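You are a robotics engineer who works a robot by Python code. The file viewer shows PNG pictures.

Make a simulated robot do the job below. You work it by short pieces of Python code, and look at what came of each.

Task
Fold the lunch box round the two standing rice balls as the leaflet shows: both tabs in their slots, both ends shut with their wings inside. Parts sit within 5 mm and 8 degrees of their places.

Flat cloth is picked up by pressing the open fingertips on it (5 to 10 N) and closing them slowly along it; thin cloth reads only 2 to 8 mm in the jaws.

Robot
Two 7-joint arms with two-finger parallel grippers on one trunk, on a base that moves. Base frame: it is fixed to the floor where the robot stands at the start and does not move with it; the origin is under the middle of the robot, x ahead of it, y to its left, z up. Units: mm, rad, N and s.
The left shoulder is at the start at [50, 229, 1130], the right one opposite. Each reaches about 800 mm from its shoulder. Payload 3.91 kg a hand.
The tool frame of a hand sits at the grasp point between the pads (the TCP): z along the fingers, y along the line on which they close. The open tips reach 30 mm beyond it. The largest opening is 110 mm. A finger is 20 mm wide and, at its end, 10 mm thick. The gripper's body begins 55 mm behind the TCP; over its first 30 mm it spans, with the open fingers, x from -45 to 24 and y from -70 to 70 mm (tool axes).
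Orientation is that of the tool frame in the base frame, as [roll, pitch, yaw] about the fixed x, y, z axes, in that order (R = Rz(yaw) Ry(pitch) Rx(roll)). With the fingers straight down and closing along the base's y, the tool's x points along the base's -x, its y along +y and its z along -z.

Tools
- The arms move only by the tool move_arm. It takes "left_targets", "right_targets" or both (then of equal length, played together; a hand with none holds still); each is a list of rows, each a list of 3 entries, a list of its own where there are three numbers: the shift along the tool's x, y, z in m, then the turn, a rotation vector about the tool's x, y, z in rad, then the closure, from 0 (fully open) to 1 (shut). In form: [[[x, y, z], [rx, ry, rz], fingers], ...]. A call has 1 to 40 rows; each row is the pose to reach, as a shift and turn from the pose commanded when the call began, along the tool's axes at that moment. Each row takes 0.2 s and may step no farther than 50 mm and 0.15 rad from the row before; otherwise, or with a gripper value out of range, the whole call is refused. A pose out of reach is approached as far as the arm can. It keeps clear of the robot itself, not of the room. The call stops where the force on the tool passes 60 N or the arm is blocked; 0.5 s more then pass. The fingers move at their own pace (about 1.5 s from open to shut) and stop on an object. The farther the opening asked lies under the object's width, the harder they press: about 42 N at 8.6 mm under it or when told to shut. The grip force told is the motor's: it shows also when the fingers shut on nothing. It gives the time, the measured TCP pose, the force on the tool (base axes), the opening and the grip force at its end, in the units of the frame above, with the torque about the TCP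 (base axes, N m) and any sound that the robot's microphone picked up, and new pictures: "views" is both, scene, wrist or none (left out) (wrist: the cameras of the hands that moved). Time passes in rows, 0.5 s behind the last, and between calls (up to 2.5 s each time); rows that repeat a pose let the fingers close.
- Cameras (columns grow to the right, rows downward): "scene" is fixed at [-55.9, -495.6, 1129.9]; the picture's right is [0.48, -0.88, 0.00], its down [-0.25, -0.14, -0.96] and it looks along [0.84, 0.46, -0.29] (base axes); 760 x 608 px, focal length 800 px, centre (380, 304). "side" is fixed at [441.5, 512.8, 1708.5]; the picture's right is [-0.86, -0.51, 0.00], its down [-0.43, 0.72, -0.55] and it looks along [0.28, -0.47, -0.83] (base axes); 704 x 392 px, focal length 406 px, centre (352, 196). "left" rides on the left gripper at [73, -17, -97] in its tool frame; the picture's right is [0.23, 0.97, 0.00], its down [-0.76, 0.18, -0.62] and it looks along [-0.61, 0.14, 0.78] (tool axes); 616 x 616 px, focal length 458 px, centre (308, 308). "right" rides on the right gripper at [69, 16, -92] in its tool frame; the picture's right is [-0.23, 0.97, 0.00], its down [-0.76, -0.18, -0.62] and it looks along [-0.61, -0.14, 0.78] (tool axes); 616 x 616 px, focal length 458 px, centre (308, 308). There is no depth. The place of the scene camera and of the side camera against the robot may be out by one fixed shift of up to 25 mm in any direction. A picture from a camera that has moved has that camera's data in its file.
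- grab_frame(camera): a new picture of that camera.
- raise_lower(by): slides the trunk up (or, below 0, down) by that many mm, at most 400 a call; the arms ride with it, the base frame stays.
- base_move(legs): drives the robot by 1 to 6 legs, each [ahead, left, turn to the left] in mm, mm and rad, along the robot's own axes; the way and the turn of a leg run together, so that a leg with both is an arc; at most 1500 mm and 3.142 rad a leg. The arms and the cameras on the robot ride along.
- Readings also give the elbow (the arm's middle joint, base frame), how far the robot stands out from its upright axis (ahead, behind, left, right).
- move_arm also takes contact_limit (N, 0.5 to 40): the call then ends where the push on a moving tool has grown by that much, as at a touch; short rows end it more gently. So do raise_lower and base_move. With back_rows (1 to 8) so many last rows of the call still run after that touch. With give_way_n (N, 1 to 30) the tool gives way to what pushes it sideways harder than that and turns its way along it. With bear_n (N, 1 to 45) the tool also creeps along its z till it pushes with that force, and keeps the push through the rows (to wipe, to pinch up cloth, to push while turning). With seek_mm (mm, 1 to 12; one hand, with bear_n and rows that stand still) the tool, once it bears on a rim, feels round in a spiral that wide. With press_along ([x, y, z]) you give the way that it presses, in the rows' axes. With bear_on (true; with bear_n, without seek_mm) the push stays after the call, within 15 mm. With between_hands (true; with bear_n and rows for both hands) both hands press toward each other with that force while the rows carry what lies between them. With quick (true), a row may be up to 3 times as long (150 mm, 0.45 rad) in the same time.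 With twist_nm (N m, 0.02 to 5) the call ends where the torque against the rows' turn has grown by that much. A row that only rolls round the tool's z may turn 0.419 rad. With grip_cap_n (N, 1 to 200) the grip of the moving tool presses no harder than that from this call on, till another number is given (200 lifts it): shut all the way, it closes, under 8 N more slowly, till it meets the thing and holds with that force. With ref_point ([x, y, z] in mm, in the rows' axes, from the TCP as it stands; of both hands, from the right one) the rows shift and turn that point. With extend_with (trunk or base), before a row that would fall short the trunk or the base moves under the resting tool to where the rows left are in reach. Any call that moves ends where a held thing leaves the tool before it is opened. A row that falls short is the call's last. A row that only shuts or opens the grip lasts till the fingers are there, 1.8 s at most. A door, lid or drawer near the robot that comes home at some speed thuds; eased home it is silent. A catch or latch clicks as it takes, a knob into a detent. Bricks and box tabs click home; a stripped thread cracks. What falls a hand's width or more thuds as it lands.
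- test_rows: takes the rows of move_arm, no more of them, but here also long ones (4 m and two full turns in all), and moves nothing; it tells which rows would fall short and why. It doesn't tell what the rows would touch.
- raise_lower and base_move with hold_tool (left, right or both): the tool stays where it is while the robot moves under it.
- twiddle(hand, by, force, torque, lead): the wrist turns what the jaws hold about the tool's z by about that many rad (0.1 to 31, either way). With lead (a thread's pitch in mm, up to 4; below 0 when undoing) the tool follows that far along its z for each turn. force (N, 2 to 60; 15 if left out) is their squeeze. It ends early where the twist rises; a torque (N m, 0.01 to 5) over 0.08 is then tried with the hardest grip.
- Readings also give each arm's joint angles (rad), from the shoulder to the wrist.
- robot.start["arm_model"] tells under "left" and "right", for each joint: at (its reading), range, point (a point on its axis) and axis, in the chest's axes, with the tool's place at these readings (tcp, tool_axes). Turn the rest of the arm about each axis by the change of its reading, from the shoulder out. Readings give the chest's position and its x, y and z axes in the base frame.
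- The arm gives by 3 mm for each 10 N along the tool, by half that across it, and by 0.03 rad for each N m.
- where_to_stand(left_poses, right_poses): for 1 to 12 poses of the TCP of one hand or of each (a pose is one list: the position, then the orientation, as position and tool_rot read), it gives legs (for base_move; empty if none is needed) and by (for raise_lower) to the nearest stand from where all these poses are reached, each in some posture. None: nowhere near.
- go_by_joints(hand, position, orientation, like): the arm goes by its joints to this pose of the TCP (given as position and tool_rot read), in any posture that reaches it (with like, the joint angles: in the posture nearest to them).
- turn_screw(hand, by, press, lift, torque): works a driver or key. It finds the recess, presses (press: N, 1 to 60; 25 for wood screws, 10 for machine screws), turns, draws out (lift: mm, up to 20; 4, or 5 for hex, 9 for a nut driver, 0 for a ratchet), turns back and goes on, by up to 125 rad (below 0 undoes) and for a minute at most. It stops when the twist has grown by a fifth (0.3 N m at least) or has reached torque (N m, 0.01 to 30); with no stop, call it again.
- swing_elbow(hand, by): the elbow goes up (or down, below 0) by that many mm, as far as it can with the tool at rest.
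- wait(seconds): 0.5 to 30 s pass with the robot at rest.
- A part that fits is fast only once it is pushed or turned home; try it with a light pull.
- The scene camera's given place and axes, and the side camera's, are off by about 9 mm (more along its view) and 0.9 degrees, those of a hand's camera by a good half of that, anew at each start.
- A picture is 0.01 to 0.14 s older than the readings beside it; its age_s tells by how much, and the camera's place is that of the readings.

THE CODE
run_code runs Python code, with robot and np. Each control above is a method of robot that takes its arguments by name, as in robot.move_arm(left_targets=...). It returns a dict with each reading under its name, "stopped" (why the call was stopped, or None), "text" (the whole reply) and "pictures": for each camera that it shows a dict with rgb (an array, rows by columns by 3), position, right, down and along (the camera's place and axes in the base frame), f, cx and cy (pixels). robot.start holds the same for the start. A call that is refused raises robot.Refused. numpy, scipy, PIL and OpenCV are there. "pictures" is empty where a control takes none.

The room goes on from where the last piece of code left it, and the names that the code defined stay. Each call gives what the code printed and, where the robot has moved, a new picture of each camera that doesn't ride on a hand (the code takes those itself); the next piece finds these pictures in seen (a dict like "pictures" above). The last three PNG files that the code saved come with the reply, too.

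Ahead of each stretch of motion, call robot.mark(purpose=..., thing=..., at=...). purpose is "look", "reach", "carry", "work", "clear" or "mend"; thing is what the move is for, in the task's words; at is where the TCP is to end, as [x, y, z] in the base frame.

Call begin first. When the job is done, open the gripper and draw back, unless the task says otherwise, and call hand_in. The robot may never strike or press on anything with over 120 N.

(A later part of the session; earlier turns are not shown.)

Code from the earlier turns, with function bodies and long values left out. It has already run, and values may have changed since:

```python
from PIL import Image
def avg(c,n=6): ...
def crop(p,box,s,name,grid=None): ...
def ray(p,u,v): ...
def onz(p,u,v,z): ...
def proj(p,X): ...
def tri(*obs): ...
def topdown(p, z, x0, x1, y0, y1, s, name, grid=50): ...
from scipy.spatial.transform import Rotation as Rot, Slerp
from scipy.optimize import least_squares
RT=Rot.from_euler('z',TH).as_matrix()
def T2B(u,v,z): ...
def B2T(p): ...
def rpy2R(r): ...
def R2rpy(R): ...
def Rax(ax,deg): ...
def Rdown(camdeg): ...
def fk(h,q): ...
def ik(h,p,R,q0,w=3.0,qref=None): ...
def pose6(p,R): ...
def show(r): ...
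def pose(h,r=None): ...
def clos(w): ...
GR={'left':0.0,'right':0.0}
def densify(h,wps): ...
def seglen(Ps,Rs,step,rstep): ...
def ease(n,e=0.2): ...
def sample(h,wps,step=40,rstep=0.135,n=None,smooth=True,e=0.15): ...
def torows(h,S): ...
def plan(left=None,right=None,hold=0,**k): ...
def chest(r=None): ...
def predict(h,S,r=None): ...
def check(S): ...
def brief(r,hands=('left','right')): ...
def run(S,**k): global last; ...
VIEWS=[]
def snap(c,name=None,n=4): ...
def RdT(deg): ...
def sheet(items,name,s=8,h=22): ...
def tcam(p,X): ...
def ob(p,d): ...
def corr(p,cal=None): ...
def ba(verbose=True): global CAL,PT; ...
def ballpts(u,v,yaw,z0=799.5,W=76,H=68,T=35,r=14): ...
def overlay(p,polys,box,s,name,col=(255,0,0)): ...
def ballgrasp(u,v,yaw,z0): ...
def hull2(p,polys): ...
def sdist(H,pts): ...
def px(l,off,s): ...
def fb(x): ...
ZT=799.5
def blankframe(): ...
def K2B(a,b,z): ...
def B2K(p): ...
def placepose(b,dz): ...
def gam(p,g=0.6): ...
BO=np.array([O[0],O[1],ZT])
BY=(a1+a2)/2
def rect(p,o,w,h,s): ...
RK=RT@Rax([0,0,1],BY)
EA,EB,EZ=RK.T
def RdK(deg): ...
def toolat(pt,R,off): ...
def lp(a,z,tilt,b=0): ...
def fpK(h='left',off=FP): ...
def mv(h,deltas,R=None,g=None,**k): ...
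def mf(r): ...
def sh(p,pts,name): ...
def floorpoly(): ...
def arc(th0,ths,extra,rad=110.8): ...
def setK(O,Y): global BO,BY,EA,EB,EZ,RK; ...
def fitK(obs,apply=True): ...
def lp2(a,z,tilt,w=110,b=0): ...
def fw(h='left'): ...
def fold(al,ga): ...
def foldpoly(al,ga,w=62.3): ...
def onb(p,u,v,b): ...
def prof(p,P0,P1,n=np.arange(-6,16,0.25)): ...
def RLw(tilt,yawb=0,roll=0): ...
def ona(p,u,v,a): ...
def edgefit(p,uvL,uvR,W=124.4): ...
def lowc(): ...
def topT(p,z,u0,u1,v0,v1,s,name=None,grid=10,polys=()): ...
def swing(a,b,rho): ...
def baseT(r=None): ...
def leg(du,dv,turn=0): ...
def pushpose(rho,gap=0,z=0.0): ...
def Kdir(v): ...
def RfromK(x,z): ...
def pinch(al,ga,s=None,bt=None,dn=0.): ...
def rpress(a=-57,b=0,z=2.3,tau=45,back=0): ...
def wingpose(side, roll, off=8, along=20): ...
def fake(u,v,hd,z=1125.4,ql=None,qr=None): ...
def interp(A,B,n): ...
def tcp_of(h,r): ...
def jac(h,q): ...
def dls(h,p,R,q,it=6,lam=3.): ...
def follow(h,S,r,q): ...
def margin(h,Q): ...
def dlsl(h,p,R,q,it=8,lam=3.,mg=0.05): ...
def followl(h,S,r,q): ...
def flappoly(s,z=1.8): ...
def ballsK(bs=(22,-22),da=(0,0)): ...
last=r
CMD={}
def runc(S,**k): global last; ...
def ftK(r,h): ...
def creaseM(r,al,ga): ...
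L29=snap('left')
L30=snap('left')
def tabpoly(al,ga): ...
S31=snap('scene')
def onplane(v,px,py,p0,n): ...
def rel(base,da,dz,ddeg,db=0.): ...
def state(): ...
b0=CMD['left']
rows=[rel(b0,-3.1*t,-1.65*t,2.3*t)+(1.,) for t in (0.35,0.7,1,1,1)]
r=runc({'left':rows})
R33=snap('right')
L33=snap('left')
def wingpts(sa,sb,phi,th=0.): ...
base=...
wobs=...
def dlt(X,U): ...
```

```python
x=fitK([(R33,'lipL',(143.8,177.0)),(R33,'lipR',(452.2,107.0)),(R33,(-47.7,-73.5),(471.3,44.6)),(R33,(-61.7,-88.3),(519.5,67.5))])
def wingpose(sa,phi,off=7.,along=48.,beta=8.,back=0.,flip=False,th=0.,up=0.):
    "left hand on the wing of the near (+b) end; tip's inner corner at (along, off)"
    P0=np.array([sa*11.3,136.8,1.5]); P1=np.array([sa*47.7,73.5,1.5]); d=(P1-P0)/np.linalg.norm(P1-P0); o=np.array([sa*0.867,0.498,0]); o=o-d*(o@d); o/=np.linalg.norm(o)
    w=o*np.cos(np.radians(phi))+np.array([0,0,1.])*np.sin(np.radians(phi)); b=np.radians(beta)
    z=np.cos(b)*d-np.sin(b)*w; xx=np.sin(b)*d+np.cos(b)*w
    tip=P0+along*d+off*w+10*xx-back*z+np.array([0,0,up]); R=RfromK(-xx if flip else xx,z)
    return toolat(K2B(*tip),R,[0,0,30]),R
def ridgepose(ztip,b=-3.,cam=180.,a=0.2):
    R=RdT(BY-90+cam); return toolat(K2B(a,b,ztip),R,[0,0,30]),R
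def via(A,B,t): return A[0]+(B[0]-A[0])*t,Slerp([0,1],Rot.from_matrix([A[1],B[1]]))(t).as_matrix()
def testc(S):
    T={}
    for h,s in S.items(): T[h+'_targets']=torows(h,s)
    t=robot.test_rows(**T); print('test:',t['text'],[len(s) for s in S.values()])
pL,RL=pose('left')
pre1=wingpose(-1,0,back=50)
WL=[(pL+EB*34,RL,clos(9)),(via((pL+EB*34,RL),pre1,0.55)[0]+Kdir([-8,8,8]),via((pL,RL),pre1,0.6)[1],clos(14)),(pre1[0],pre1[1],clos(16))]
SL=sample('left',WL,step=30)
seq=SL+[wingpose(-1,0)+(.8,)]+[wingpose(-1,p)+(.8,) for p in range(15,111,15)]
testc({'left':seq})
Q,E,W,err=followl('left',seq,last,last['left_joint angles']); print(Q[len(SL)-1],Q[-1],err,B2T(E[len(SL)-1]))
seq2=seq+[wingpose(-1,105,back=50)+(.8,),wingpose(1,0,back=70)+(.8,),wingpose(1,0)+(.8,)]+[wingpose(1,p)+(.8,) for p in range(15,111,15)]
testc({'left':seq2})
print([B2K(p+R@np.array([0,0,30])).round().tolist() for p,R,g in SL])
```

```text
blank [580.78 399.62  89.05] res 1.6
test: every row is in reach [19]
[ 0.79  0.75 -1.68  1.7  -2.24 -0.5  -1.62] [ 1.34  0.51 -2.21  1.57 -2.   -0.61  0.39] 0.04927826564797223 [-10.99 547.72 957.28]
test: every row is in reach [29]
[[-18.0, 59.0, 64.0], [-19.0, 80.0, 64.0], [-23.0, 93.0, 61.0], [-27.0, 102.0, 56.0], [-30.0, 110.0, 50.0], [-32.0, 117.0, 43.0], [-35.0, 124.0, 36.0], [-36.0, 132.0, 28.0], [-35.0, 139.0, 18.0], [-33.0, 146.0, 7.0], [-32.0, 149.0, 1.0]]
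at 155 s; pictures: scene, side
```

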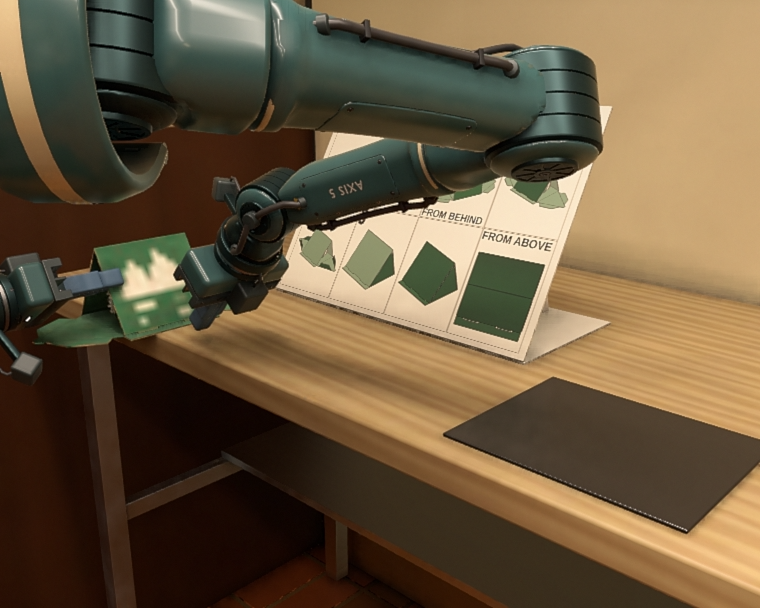

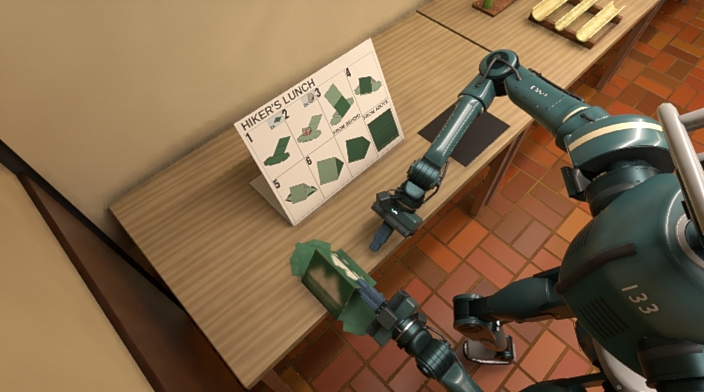

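```python
pL,RL=CMD['left']; pR,RR=CMD['right']
Rv=via((pL,RL),pre1,0.65)[1]
WL=[(pL+EB*36,RL,clos(10)),(toolat(K2B(-30,146,34),Rv,[0,0,30]),Rv,clos(15)),(pre1[0],pre1[1],clos(18))]
top=ridgepose(112)
R1=via((pR,RR),top,0.35)[1]; R2=via((pR,RR),top,0.8)[1]
WR=[(toolat(K2B(-78,0,82),R1,[0,0,30]),R1,clos(6)),(toolat(K2B(-28,-2,122),R2,[0,0,30]),R2,clos(12)),(top[0],top[1],clos(12))]
GR['left']=clos(9)
S=plan(left=WL,right=WR,step=30); GR['left']=1.
S['left']=[(pL,RL,clos(9))]+S['left']; S['right']=[(pR,RR,1.)]+S['right']
testc(S); o=predict('right',S['right']); print(o[-1])
for h in S: print([B2K(p+R@np.array([0,0,30])).round().tolist() for p,R,g in S[h]])
```

```text
test: every row is in reach [16, 16]
(array([ 586.93,   99.96, 1153.04]), np.float64(6.4795125630806e-05), array([ 1.67,  0.33, -1.72,  1.23, -1.45,  1.49, -1.48]))
[[-20.0, 43.0, 65.0], [-19.0, 53.0, 64.0], [-20.0, 70.0, 65.0], [-21.0, 86.0, 64.0], [-23.0, 99.0, 63.0], [-24.0, 111.0, 59.0], [-26.0, 121.0, 55.0], [-27.0, 131.0, 51.0], [-28.0, 138.0, 45.0], [-29.0, 143.0, 40.0], [-30.0, 146.0, 35.0], [-30.0, 147.0, 28.0], [-31.0, 148.0, 21.0], [-31.0, 148.0, 12.0], [-32.0, 149.0, 5.0], [-32.0, 149.0, 1.0]]
[[-114.0, -1.0, 22.0], [-115.0, 0.0, 26.0], [-108.0, 0.0, 38.0], [-99.0, 0.0, 53.0], [-91.0, 0.0, 66.0], [-82.0, 0.0, 77.0], [-74.0, -0.0, 87.0], [-66.0, -0.0, 96.0], [-58.0, -0.0, 105.0], [-50.0, -1.0, 113.0], [-41.0, -1.0, 119.0], [-33.0, -2.0, 122.0], [-23.0, -2.0, 121.0], [-13.0, -3.0, 119.0], [-5.0, -3.0, 115.0], [0.0, -3.0, 112.0]]
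at 155 s; pictures: scene, side
```

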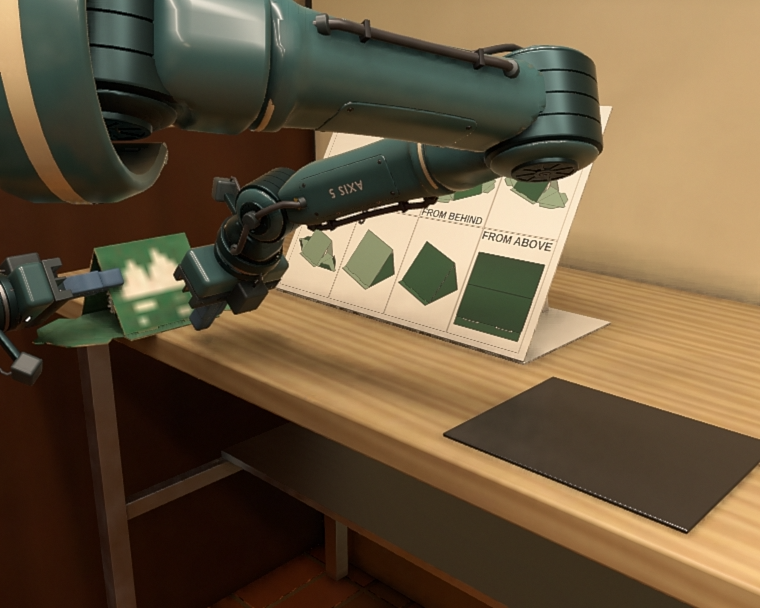

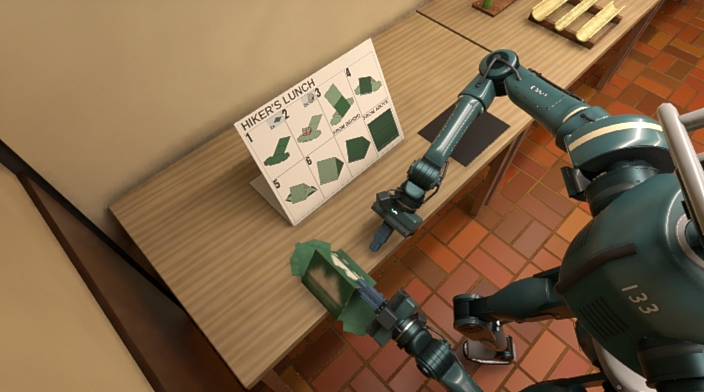

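```python
CMD['right']=pose('right'); CMD['left']=(CMD['left'][0]+Kdir([0.7,0,-1.2]),CMD['left'][1])
S['left'][0]=CMD['left']+(clos(9),); S['right'][0]=CMD['right']+(1.,)
for i in (1,2,3): S['left'][i]=(S['left'][i][0]+Kdir([0,0,-1.0]),)+S['left'][i][1:]
robot.mark(purpose='reach',thing='first wing of the near end; the right hand goes to steady the ridge',at=pre1[0].tolist())
r=runc(S)
def tentpoly(): return foldpoly(120.1,119.8)
def endpoly(sb,th=0.,ph=(0,0),dz=1.5):
    t=np.radians(th); F=[(53.5,0),(5,85),(-5,85),(-53.5,0)]
    out=[[K2B(a,sb*(63+r_*np.cos(t)),dz+r_*np.sin(t)) for a,r_ in F]]
    for sa,p in zip((-1,1),ph): out.append([K2B(*(q+[0,0,dz])) for q in wingpts(sa,sb,p,th)])
    return out
L34=snap('left'); R34=snap('right'); S34=snap('scene')
overlay(L34,floorpoly()[:2]+tentpoly()+endpoly(1),(0,0,616,450),2,'a.png')
overlay(R34,floorpoly()[:2]+tentpoly()+endpoly(1)+endpoly(-1),(0,0,616,450),2,'b.png')
overlay(S34,floorpoly()[:2]+tentpoly()+endpoly(1)+endpoly(-1),(0,190,280,390),4,'c.png')
```

```text
t 159.5 stopped None | sound: []
left T [403.89 382.92 801.2 ] rpy [-1.569, 0.001, -2.224] F_T [ 0.05 -0.19 -0.5 ] tq [-0.01, -0.02, -0.01] w 17.4 g 0.1 elbowT [-11. 544. 956.] q [0.787, 0.756, -1.67, 1.702, -2.262, -0.504, -1.6]
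right T [583.45 399.92 940.6 ] rpy [3.139, -0.001, 2.872] F_T [0.46 0.22 0.1 ] tq [-0.01, 0.04, -0.02] w 11.1 g 0.0 elbowT [ 589.   98. 1157.] q [1.679, 0.319, -1.74, 1.227, -1.428, 1.477, -1.48]
left meas-cmd K [ 1.1 -0.   0.2] rot deg [-0.1 -0.  -0.1]
right meas-cmd K [ 0.1  0.3 -0.9] rot deg [ 0.1 -0.1  0. ]
at 160 s; pictures: scene, side, a.png, b.png, c.png
```

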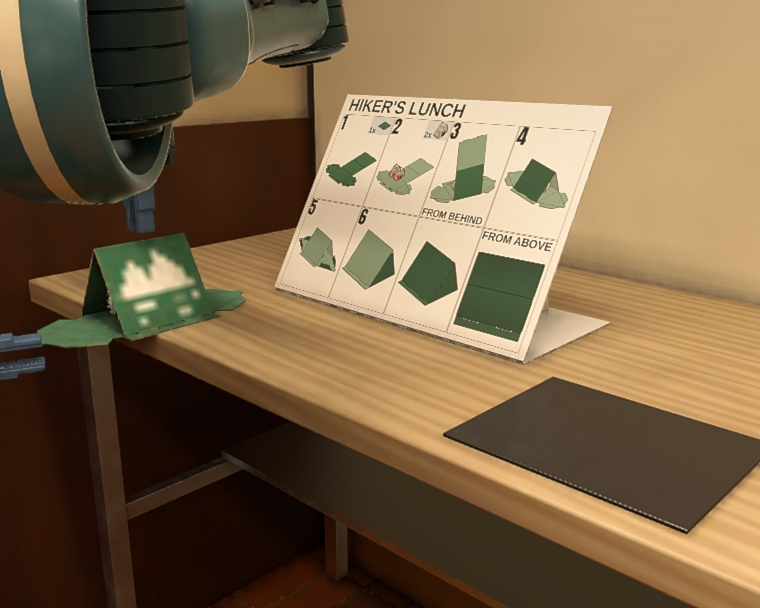

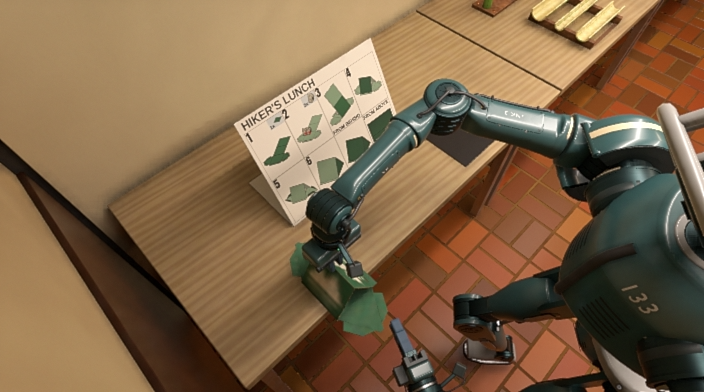

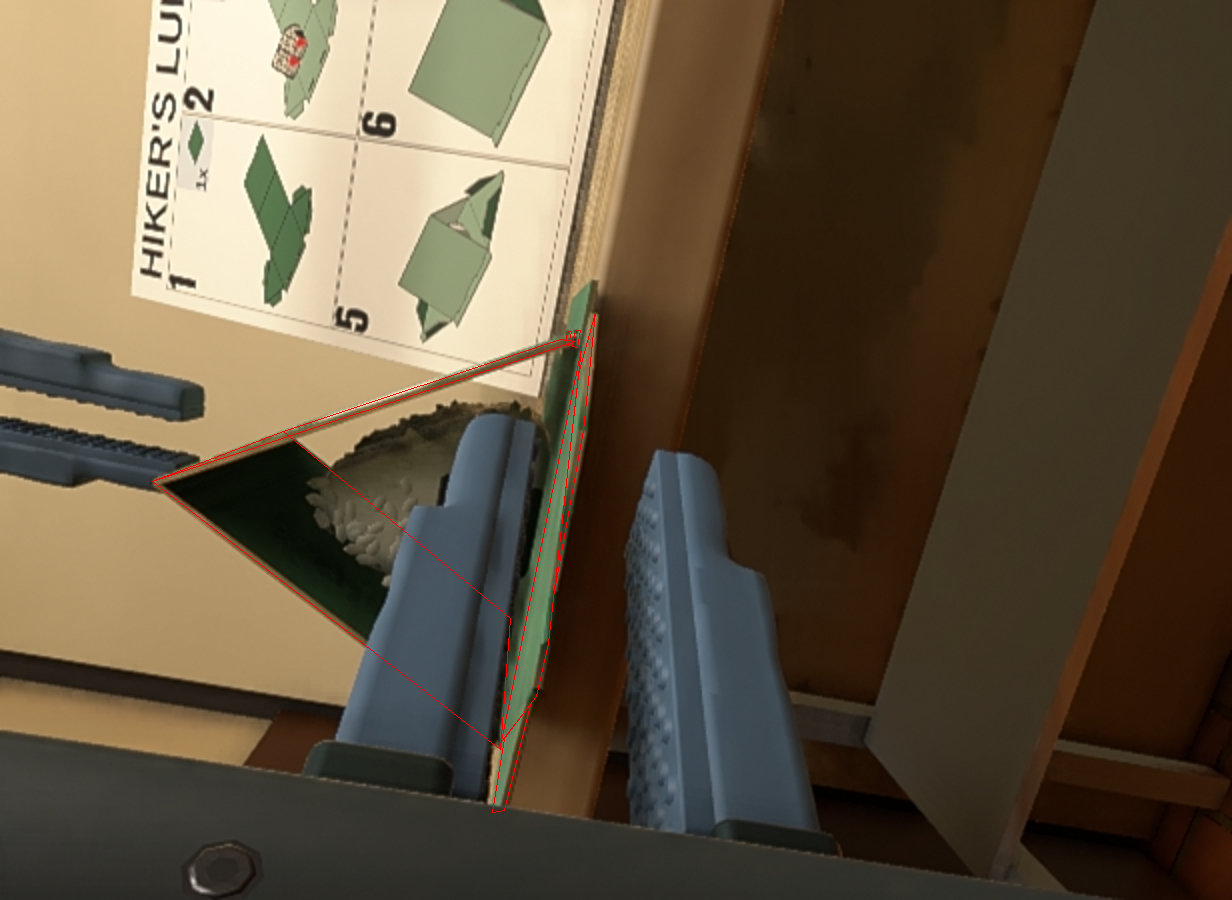

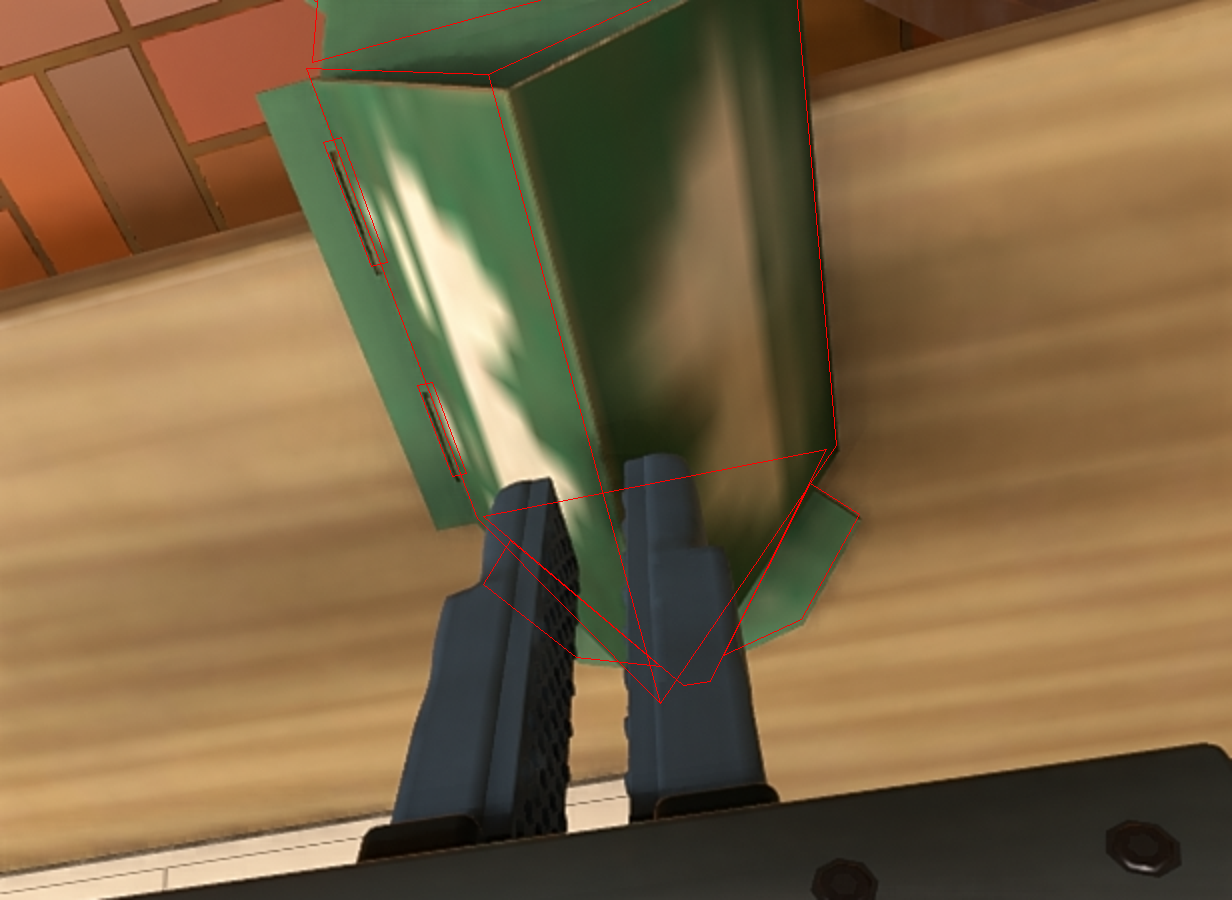

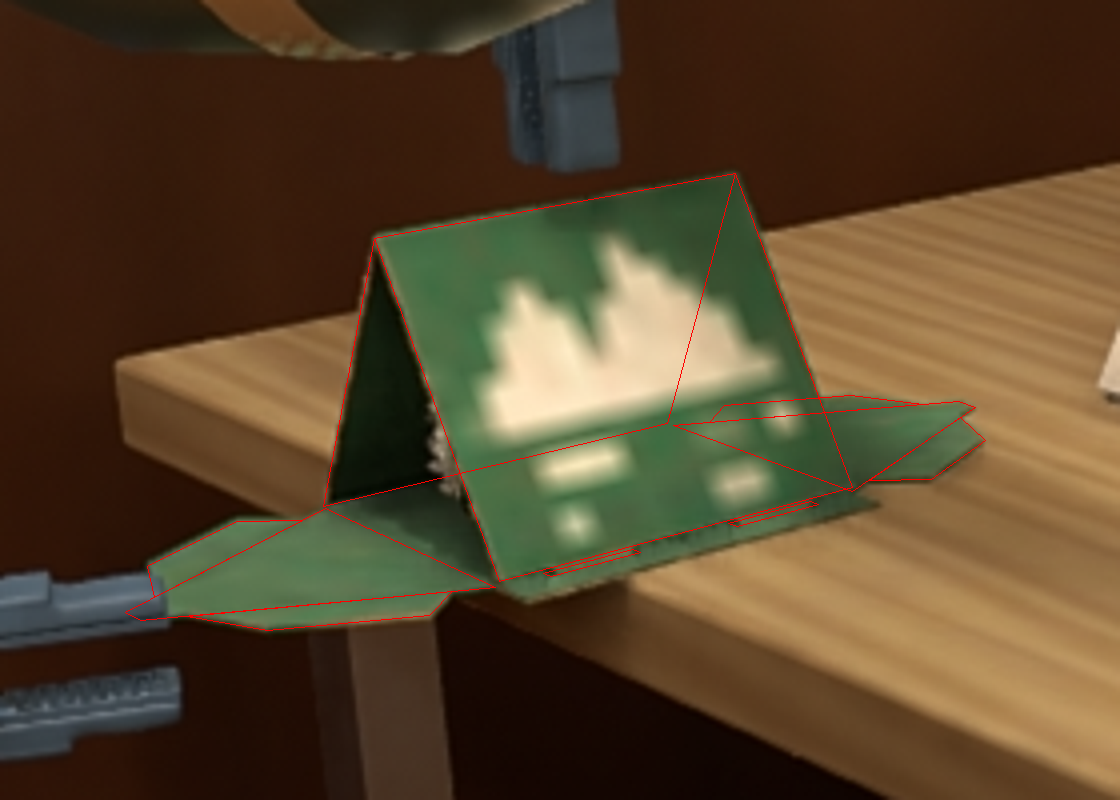

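```python
def fitK3(obs,apply=True):
    def f(x):
        Rk=RT@Rax([0,0,1],x[2]); O=T2B(x[0],x[1],ZT); e=[]
        for v,P,uv in obs:
            X=O+Rk@np.array(P,float); c=corr(v); dist=np.linalg.norm(X-c['position']); e+=list((proj(c,X[None])[0]-uv)*dist/c['f'])
        return np.array(e)
    s=least_squares(f,[BO[0],BO[1],BY]); print('box',s.x,'res mm',s.fun.round(1))
    if apply: setK(s.x[:2],s.x[2])
    return s.x
h=lambda x,y,s=2.,o=(0,0):(o[0]+x/s-0.5,o[1]+y/s-0.5)
fitK3([(R34,(-69.9,62.7,2.3),h(258,94)),(R34,(-69.9,-62.7,2.3),h(437,530)),(R34,(0.2,62.3,99.3),h(511,88)),(R34,(61.7,-88.3,2.3),h(860,517)),(R34,(39.6,-126.4,2.3),h(803,624)),
       (L34,(0.2,62.3,99.3),h(155,483)),(L34,(-69.9,62.7,2.3),h(592,280))])
CMD['right']=pose('right')
robot.mark(purpose='work',thing='lunch box (steady it at the ridge)',at=ridgepose(90)[0].tolist())
rows=[ridgepose(z,b=-2)+(GR['right'],) for z in (104,97,94,94,94,94)]
r=runc({'right':rows},bear_n=8,bear_on=True); print(mf(r),B2K(pose('right')[0])-[0,0,30])
L35=snap('left'); R35=snap('right')
overlay(L35,floorpoly()[:2]+tentpoly()+endpoly(1),(0,100,400,450),3,'a.png')
overlay(R35,floorpoly()[:2]+tentpoly()+endpoly(1)+endpoly(-1),(0,0,616,450),2,'b.png')
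```

```text
box [582.89 400.56  88.92] res mm [-0.7 -0.9  0.2  0.4 -1.8  0.3  1.   1.5  0.4  0.5 -0.9  0.2 -0.3  1. ]
t 160.9 stopped None | sound: []
right T [585.18 402.02 919.5 ] rpy [-3.139, 0.007, 2.871] F_T [-1.1  -1.73  7.5 ] tq [-0.1, 0.04, 0.01] w 11.9 g 2.4 elbowT [ 584.  105. 1146.] q [1.644, 0.309, -1.756, 1.211, -1.454, 1.447, -1.482]
right meas-cmd K [ 1.3 -0.3 -4. ] rot deg [-0.4  0.1  0.1]
{'left': array([-0.27,  0.44,  0.09]), 'right': array([-2.08,  0.2 ,  9.61])} [ 1.51 -2.26 90.  ]
at 161 s; pictures: scene, side, a.png, b.png
```

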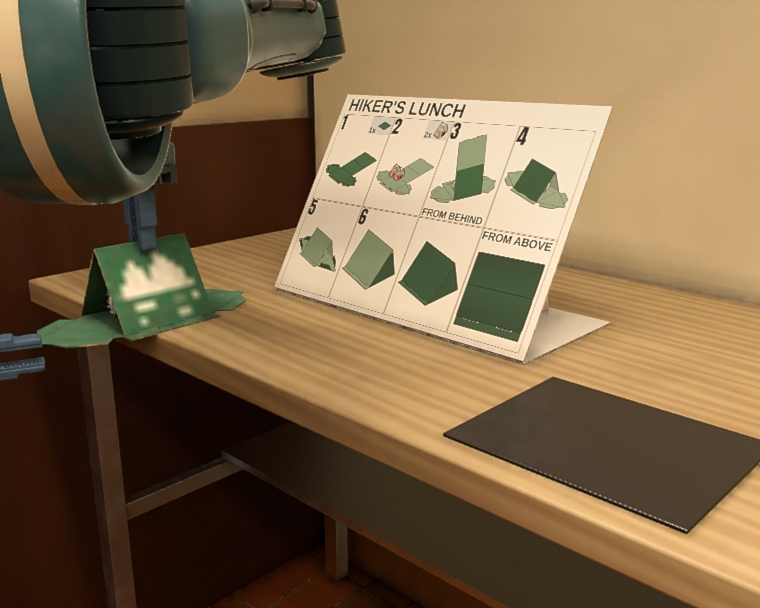

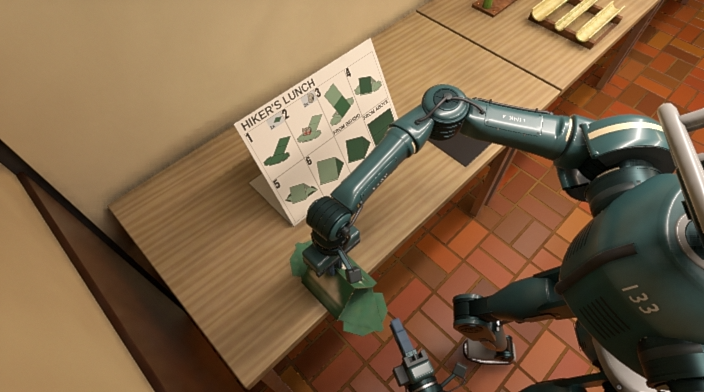

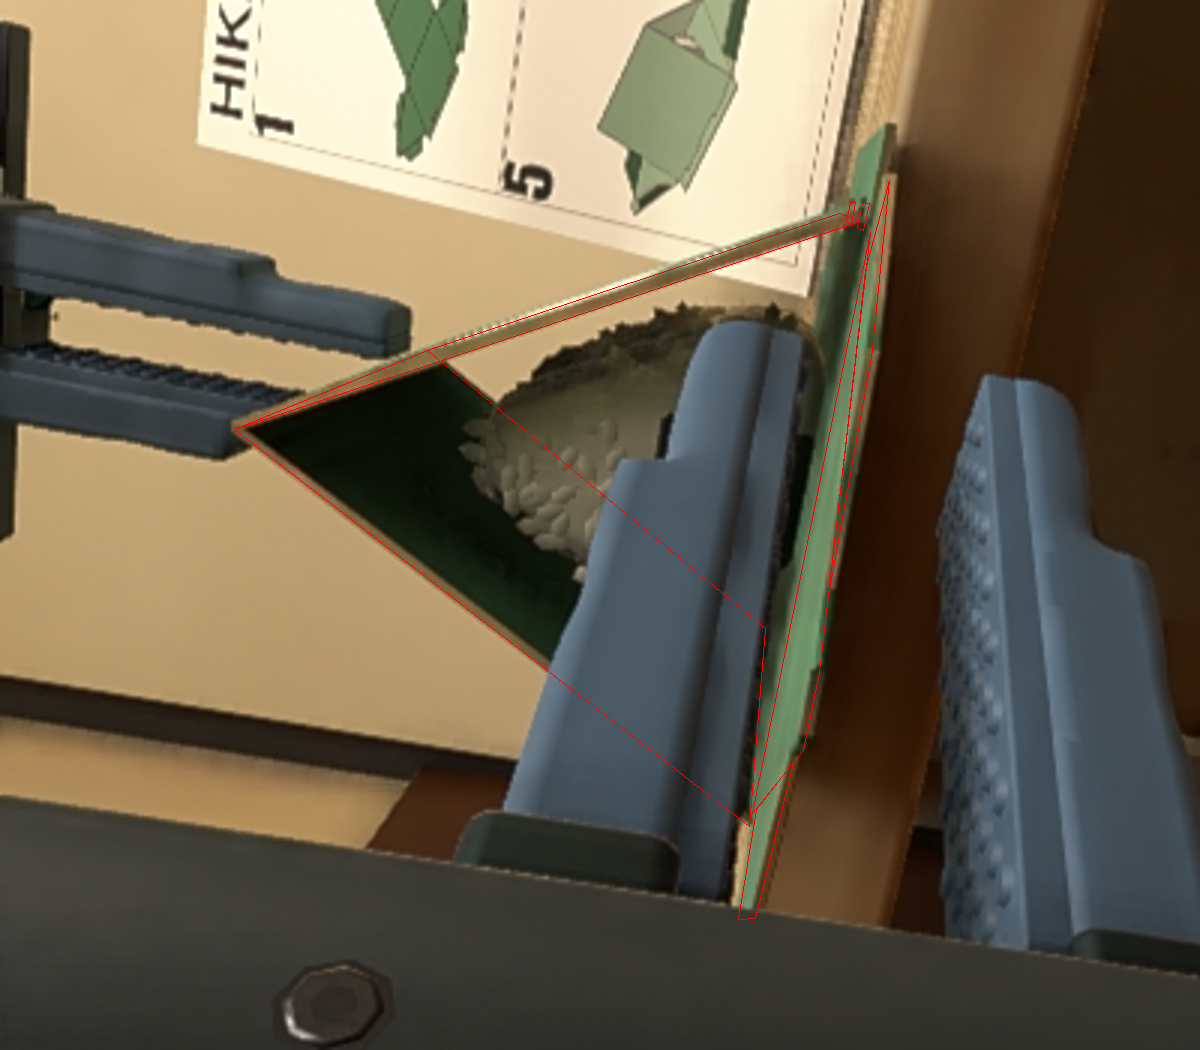

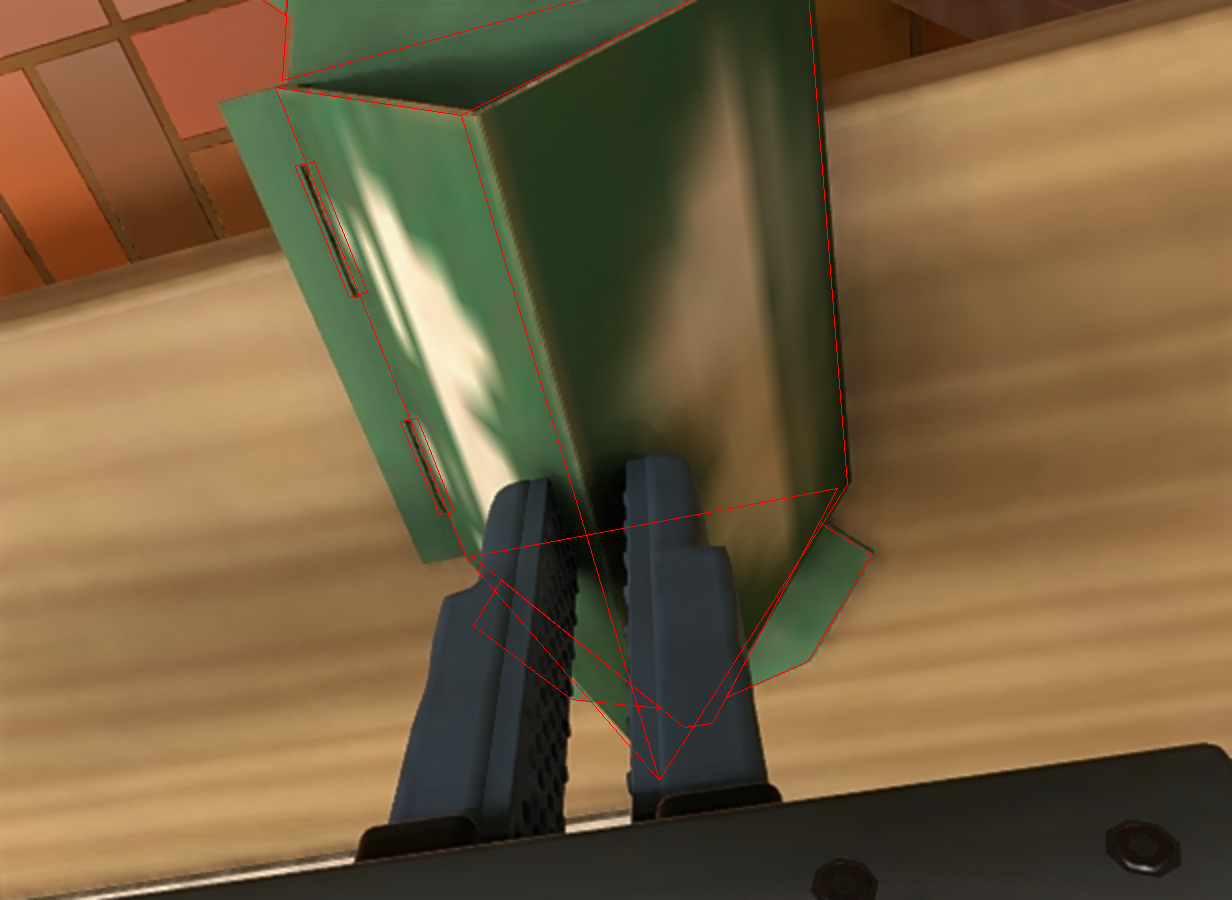

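```python
CMD['left']=(0.5*(CMD['left'][0]+pose('left')[0]),CMD['left'][1])
W=wingpose(-1,0,up=-0.3); c0=CMD['left'][0]
rows=[(c0+(W[0]-c0)*t,W[1],clos(w)) for t,w in((0.2,17),(0.55,14),(0.87,11),(1,8))]+[(W[0],W[1],1.0)]
robot.mark(purpose='reach',thing='first wing of the near end',at=W[0].tolist())
r=runc({'left':rows})
L36=snap('left'); S36=snap('scene'); D36=snap('side')
overlay(L36,floorpoly()[:2]+tentpoly()+endpoly(1),(0,50,450,450),2.5,'a.png')
overlay(S36,endpoly(1),(0,270,160,390),7,'b.png')
overlay(D36,endpoly(1),(320,270,420,370),9,'c.png')
```

```text
t 162.5 stopped None | sound: []
left T [451.91 361.77 801.  ] rpy [-1.567, -0.002, -2.226] F_T [ 0.37 -0.63  1.  ] tq [-0.04, -0.03, -0.03] w 1.0 g 42.4 elbowT [ 29. 530. 940.] q [0.792, 0.607, -1.63, 1.6, -2.231, -0.443, -1.613]
left meas-cmd K [-1.9 -0.   0.3] rot deg [-0.2  0.2 -0.1]
at 163 s; pictures: scene, side, a.png, b.png, c.png
```

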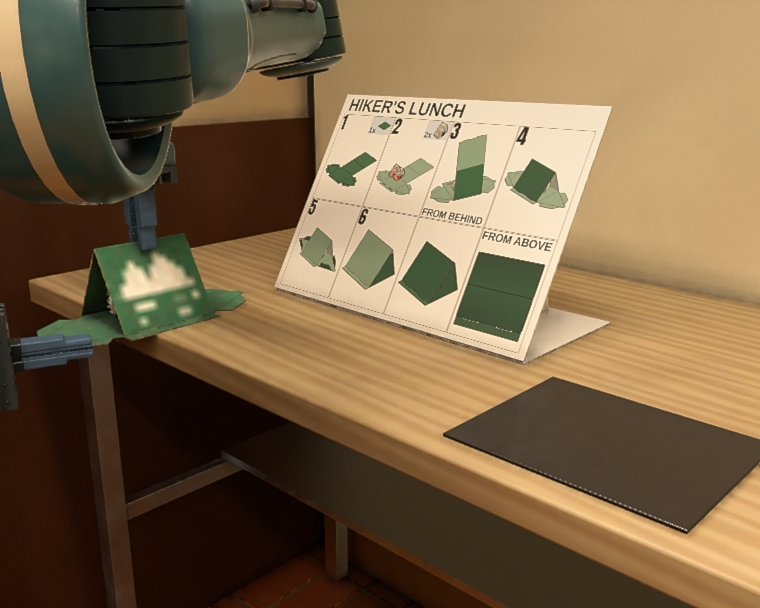

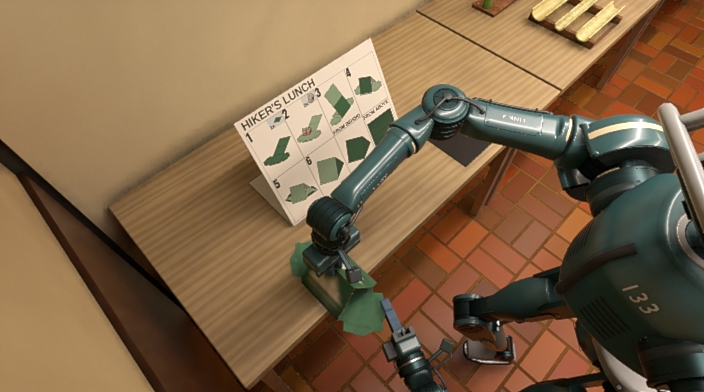

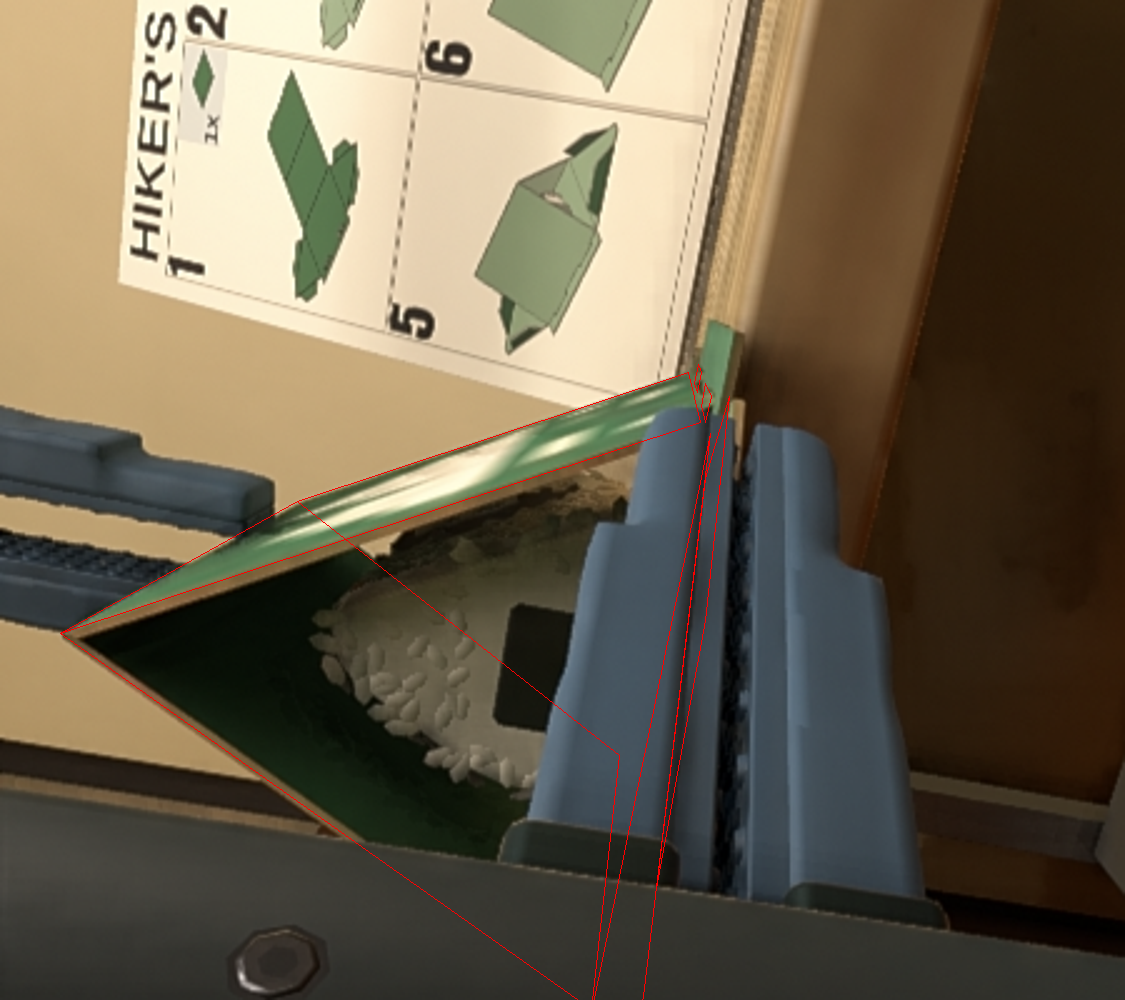

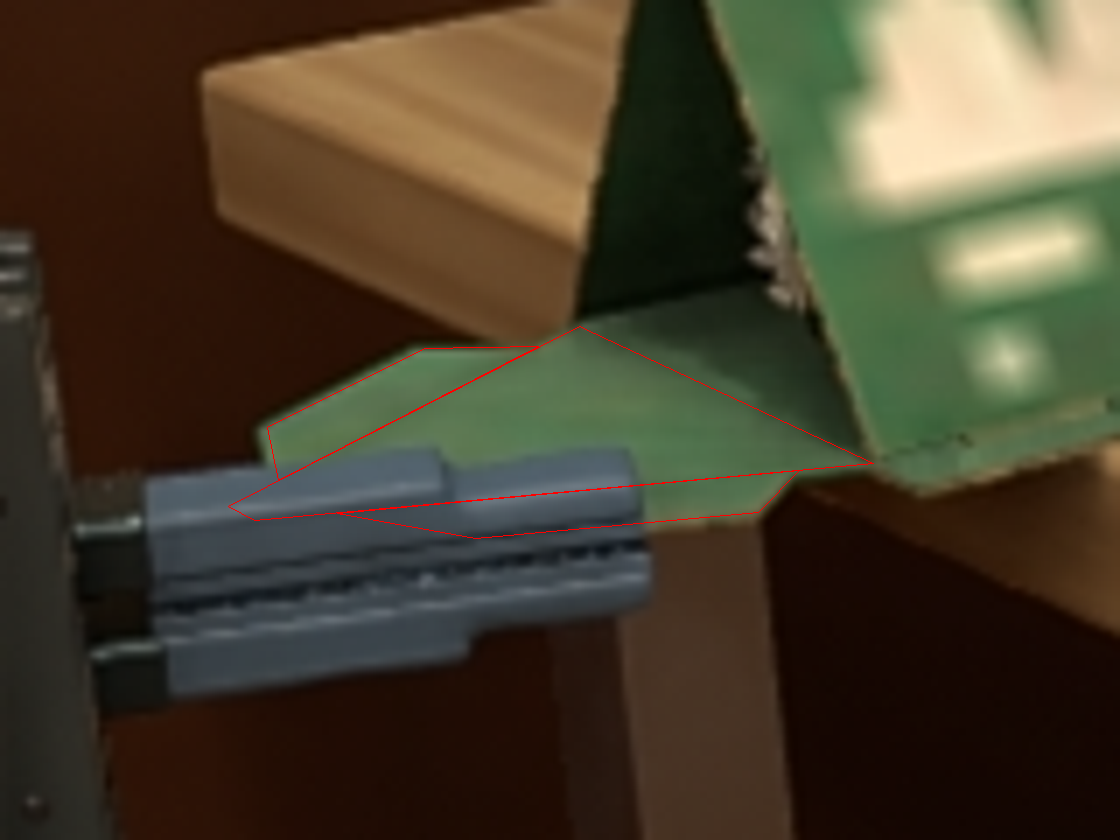

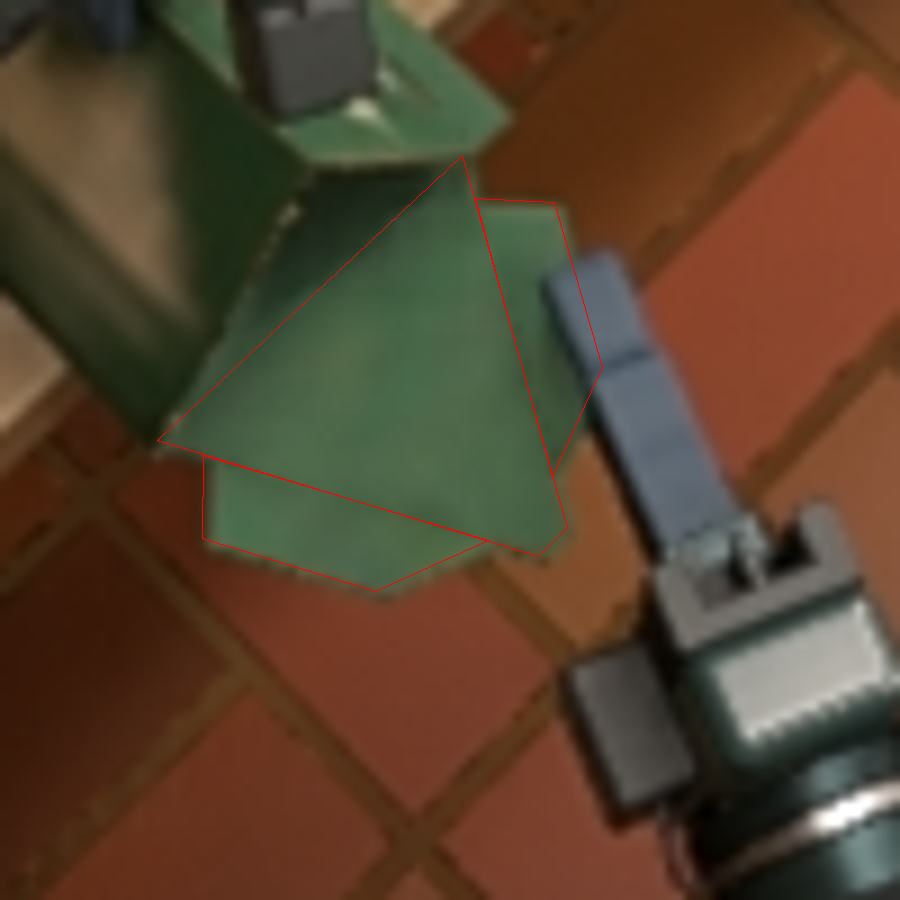

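```python
def wingroll(base,sa,phi,shift=(0,0,0)):
    P0=K2B(*(np.array([sa*11.3,136.8,1.5])+shift)); d=Kdir([sa*36.4,-63.3,0]); Q=Rax(d*sa,phi); p,R=base; return P0+Q@(p-P0),Q@R
b0=CMD['left']; print(B2K(wingroll(b0,-1,90)[0]),B2K(wingpose(-1,90)[0]))
rows=[wingroll(b0,-1,p,(0.6,0.3,-0.2))+(1.,) for p in 105*ease(16,0.15)]
robot.mark(purpose='work',thing='first wing of the near end (fold up)',at=rows[-1][0].tolist())
r=runc({'left':rows+[rows[-1]]}); print(mf(r), np.array(r['left_torque'])@RK)
L37=snap('left'); S37=snap('scene')
overlay(L37,tentpoly()+endpoly(1,0,(105,0)),(0,50,616,450),2,'a.png')
overlay(S37,endpoly(1,0,(105,0)),(0,270,160,390),7,'b.png')
```

```text
[-21.37 119.89  22.58] [-21.11 119.74  22.58]
t 166.1 stopped None | sound: []
left T [466.31 386.78 822.3 ] rpy [2.014, -1.274, 0.32] F_T [-1.06 -0.69  5.3 ] tq [-0.18, -0.2, -0.08] w 1.0 g 42.4 elbowT [ 103.  570. 1048.] q [1.333, 0.51, -2.199, 1.555, -2.028, -0.613, 0.415]
left meas-cmd K [ 0.1 -0.5  0.8] rot deg [-0.3  0.5  0.4]
{} [-0.24  0.12 -0.08]
at 166 s; pictures: scene, side, a.png, b.png
```

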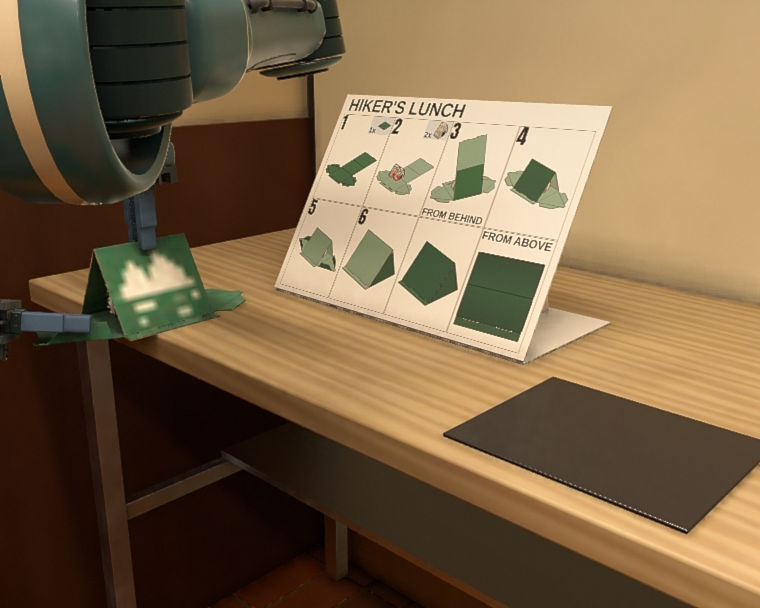

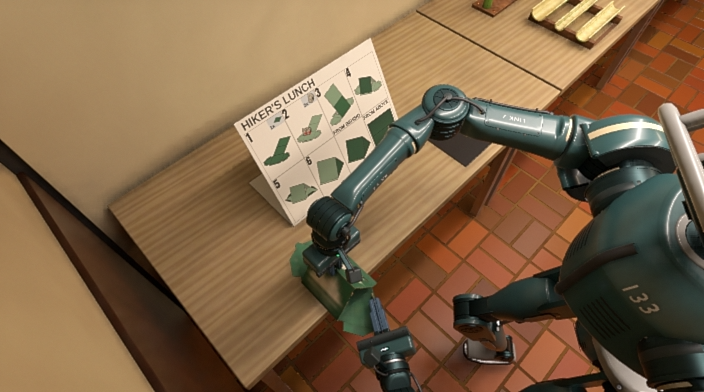

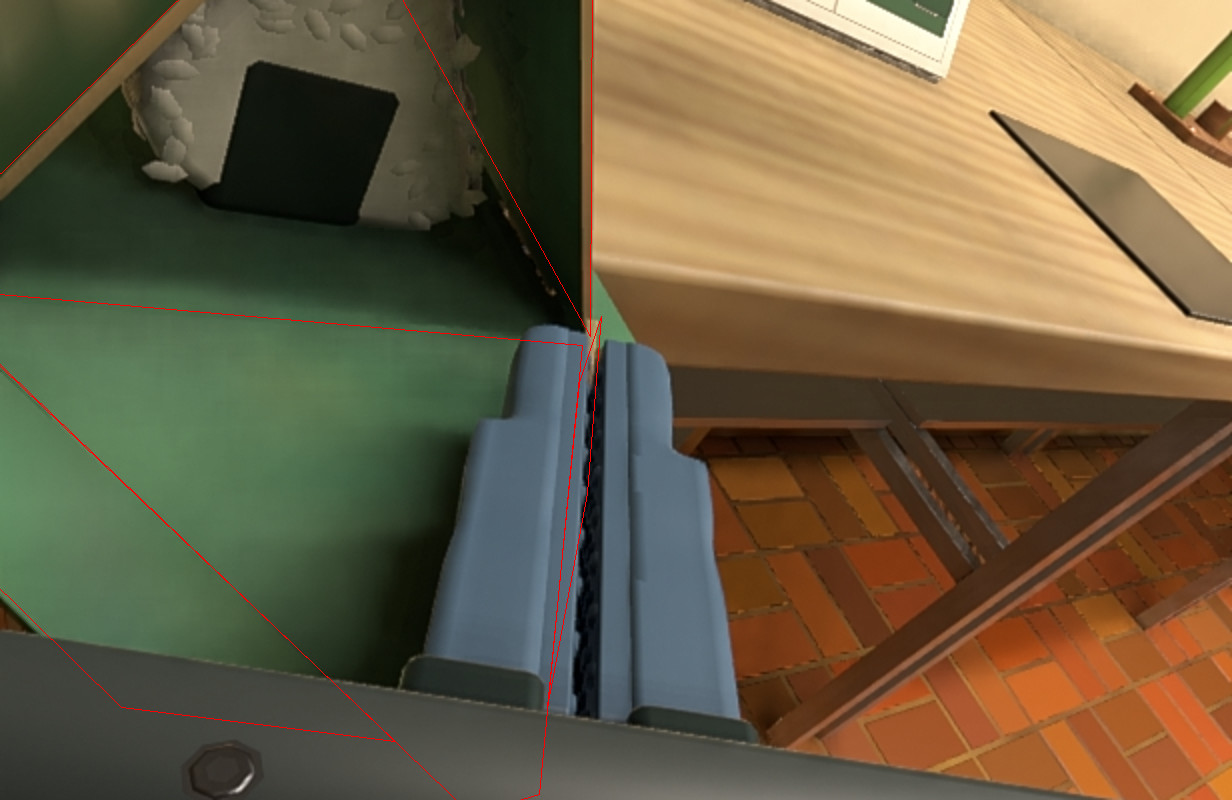

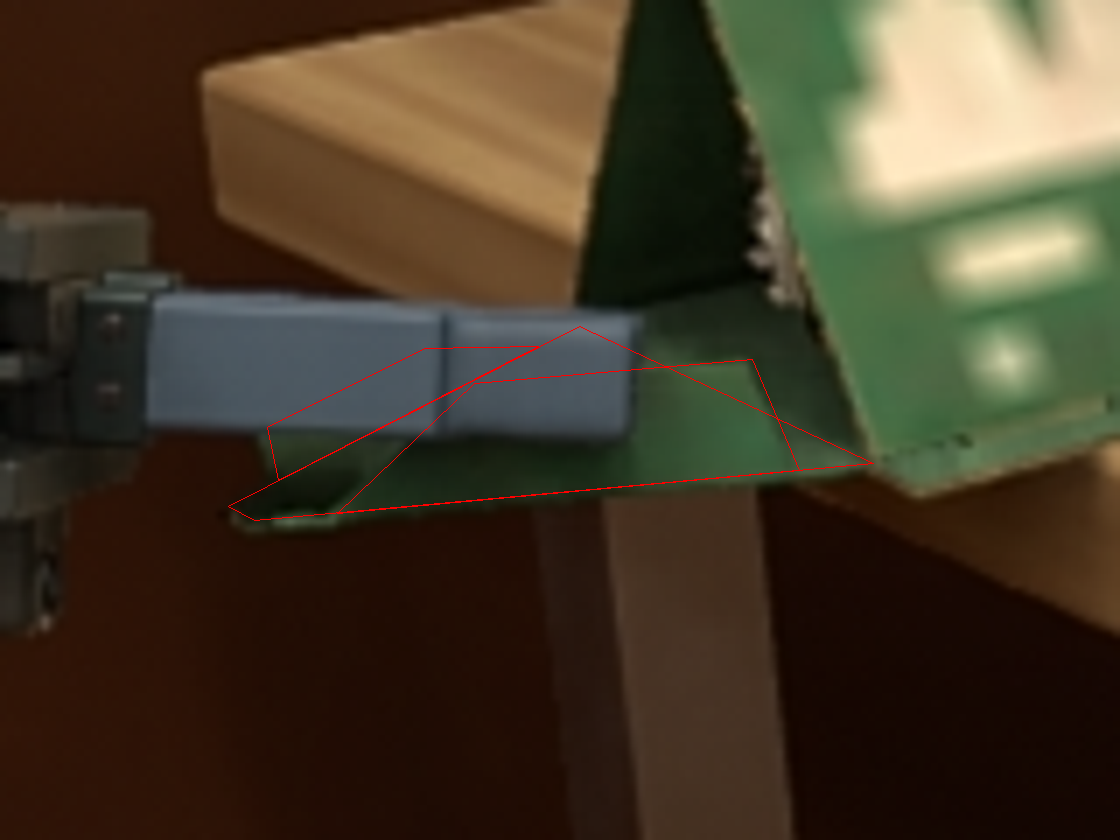

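```python
p,R=CMD['left']
robot.mark(purpose='clear',thing='first wing of the near end',at=p.tolist())
r=runc({'left':[(p,R,clos(17))]})
L38=snap('left'); S38=snap('scene')
def wingfan(sa,phs,th=0,sb=1): return [[K2B(*(q+[0,0,1.5])) for q in wingpts(sa,sb,p,th)] for p in phs]
overlay(L38,wingfan(-1,(70,90,105)),(230,110,380,330),5,'a.png'); crop(L38,(230,110,380,330),5,'b.png',grid=10)
overlay(S38,wingfan(-1,(70,90,105)),(0,290,160,370),7,'c.png')
```

```text
t 168.3 stopped None | sound: []
left T [466.21 387.16 822.1 ] rpy [1.998, -1.269, 0.335] F_T [ 0.   -0.41  0.1 ] tq [0.01, 0.0, -0.02] w 16.9 g 0.4 elbowT [ 102.  568. 1048.] q [1.333, 0.508, -2.203, 1.552, -2.032, -0.62, 0.426]
left meas-cmd K [ 0.5 -0.4  0.6] rot deg [-0.2  0.9  0.3]
at 168 s; pictures: scene, side, a.png, b.png, c.png
```

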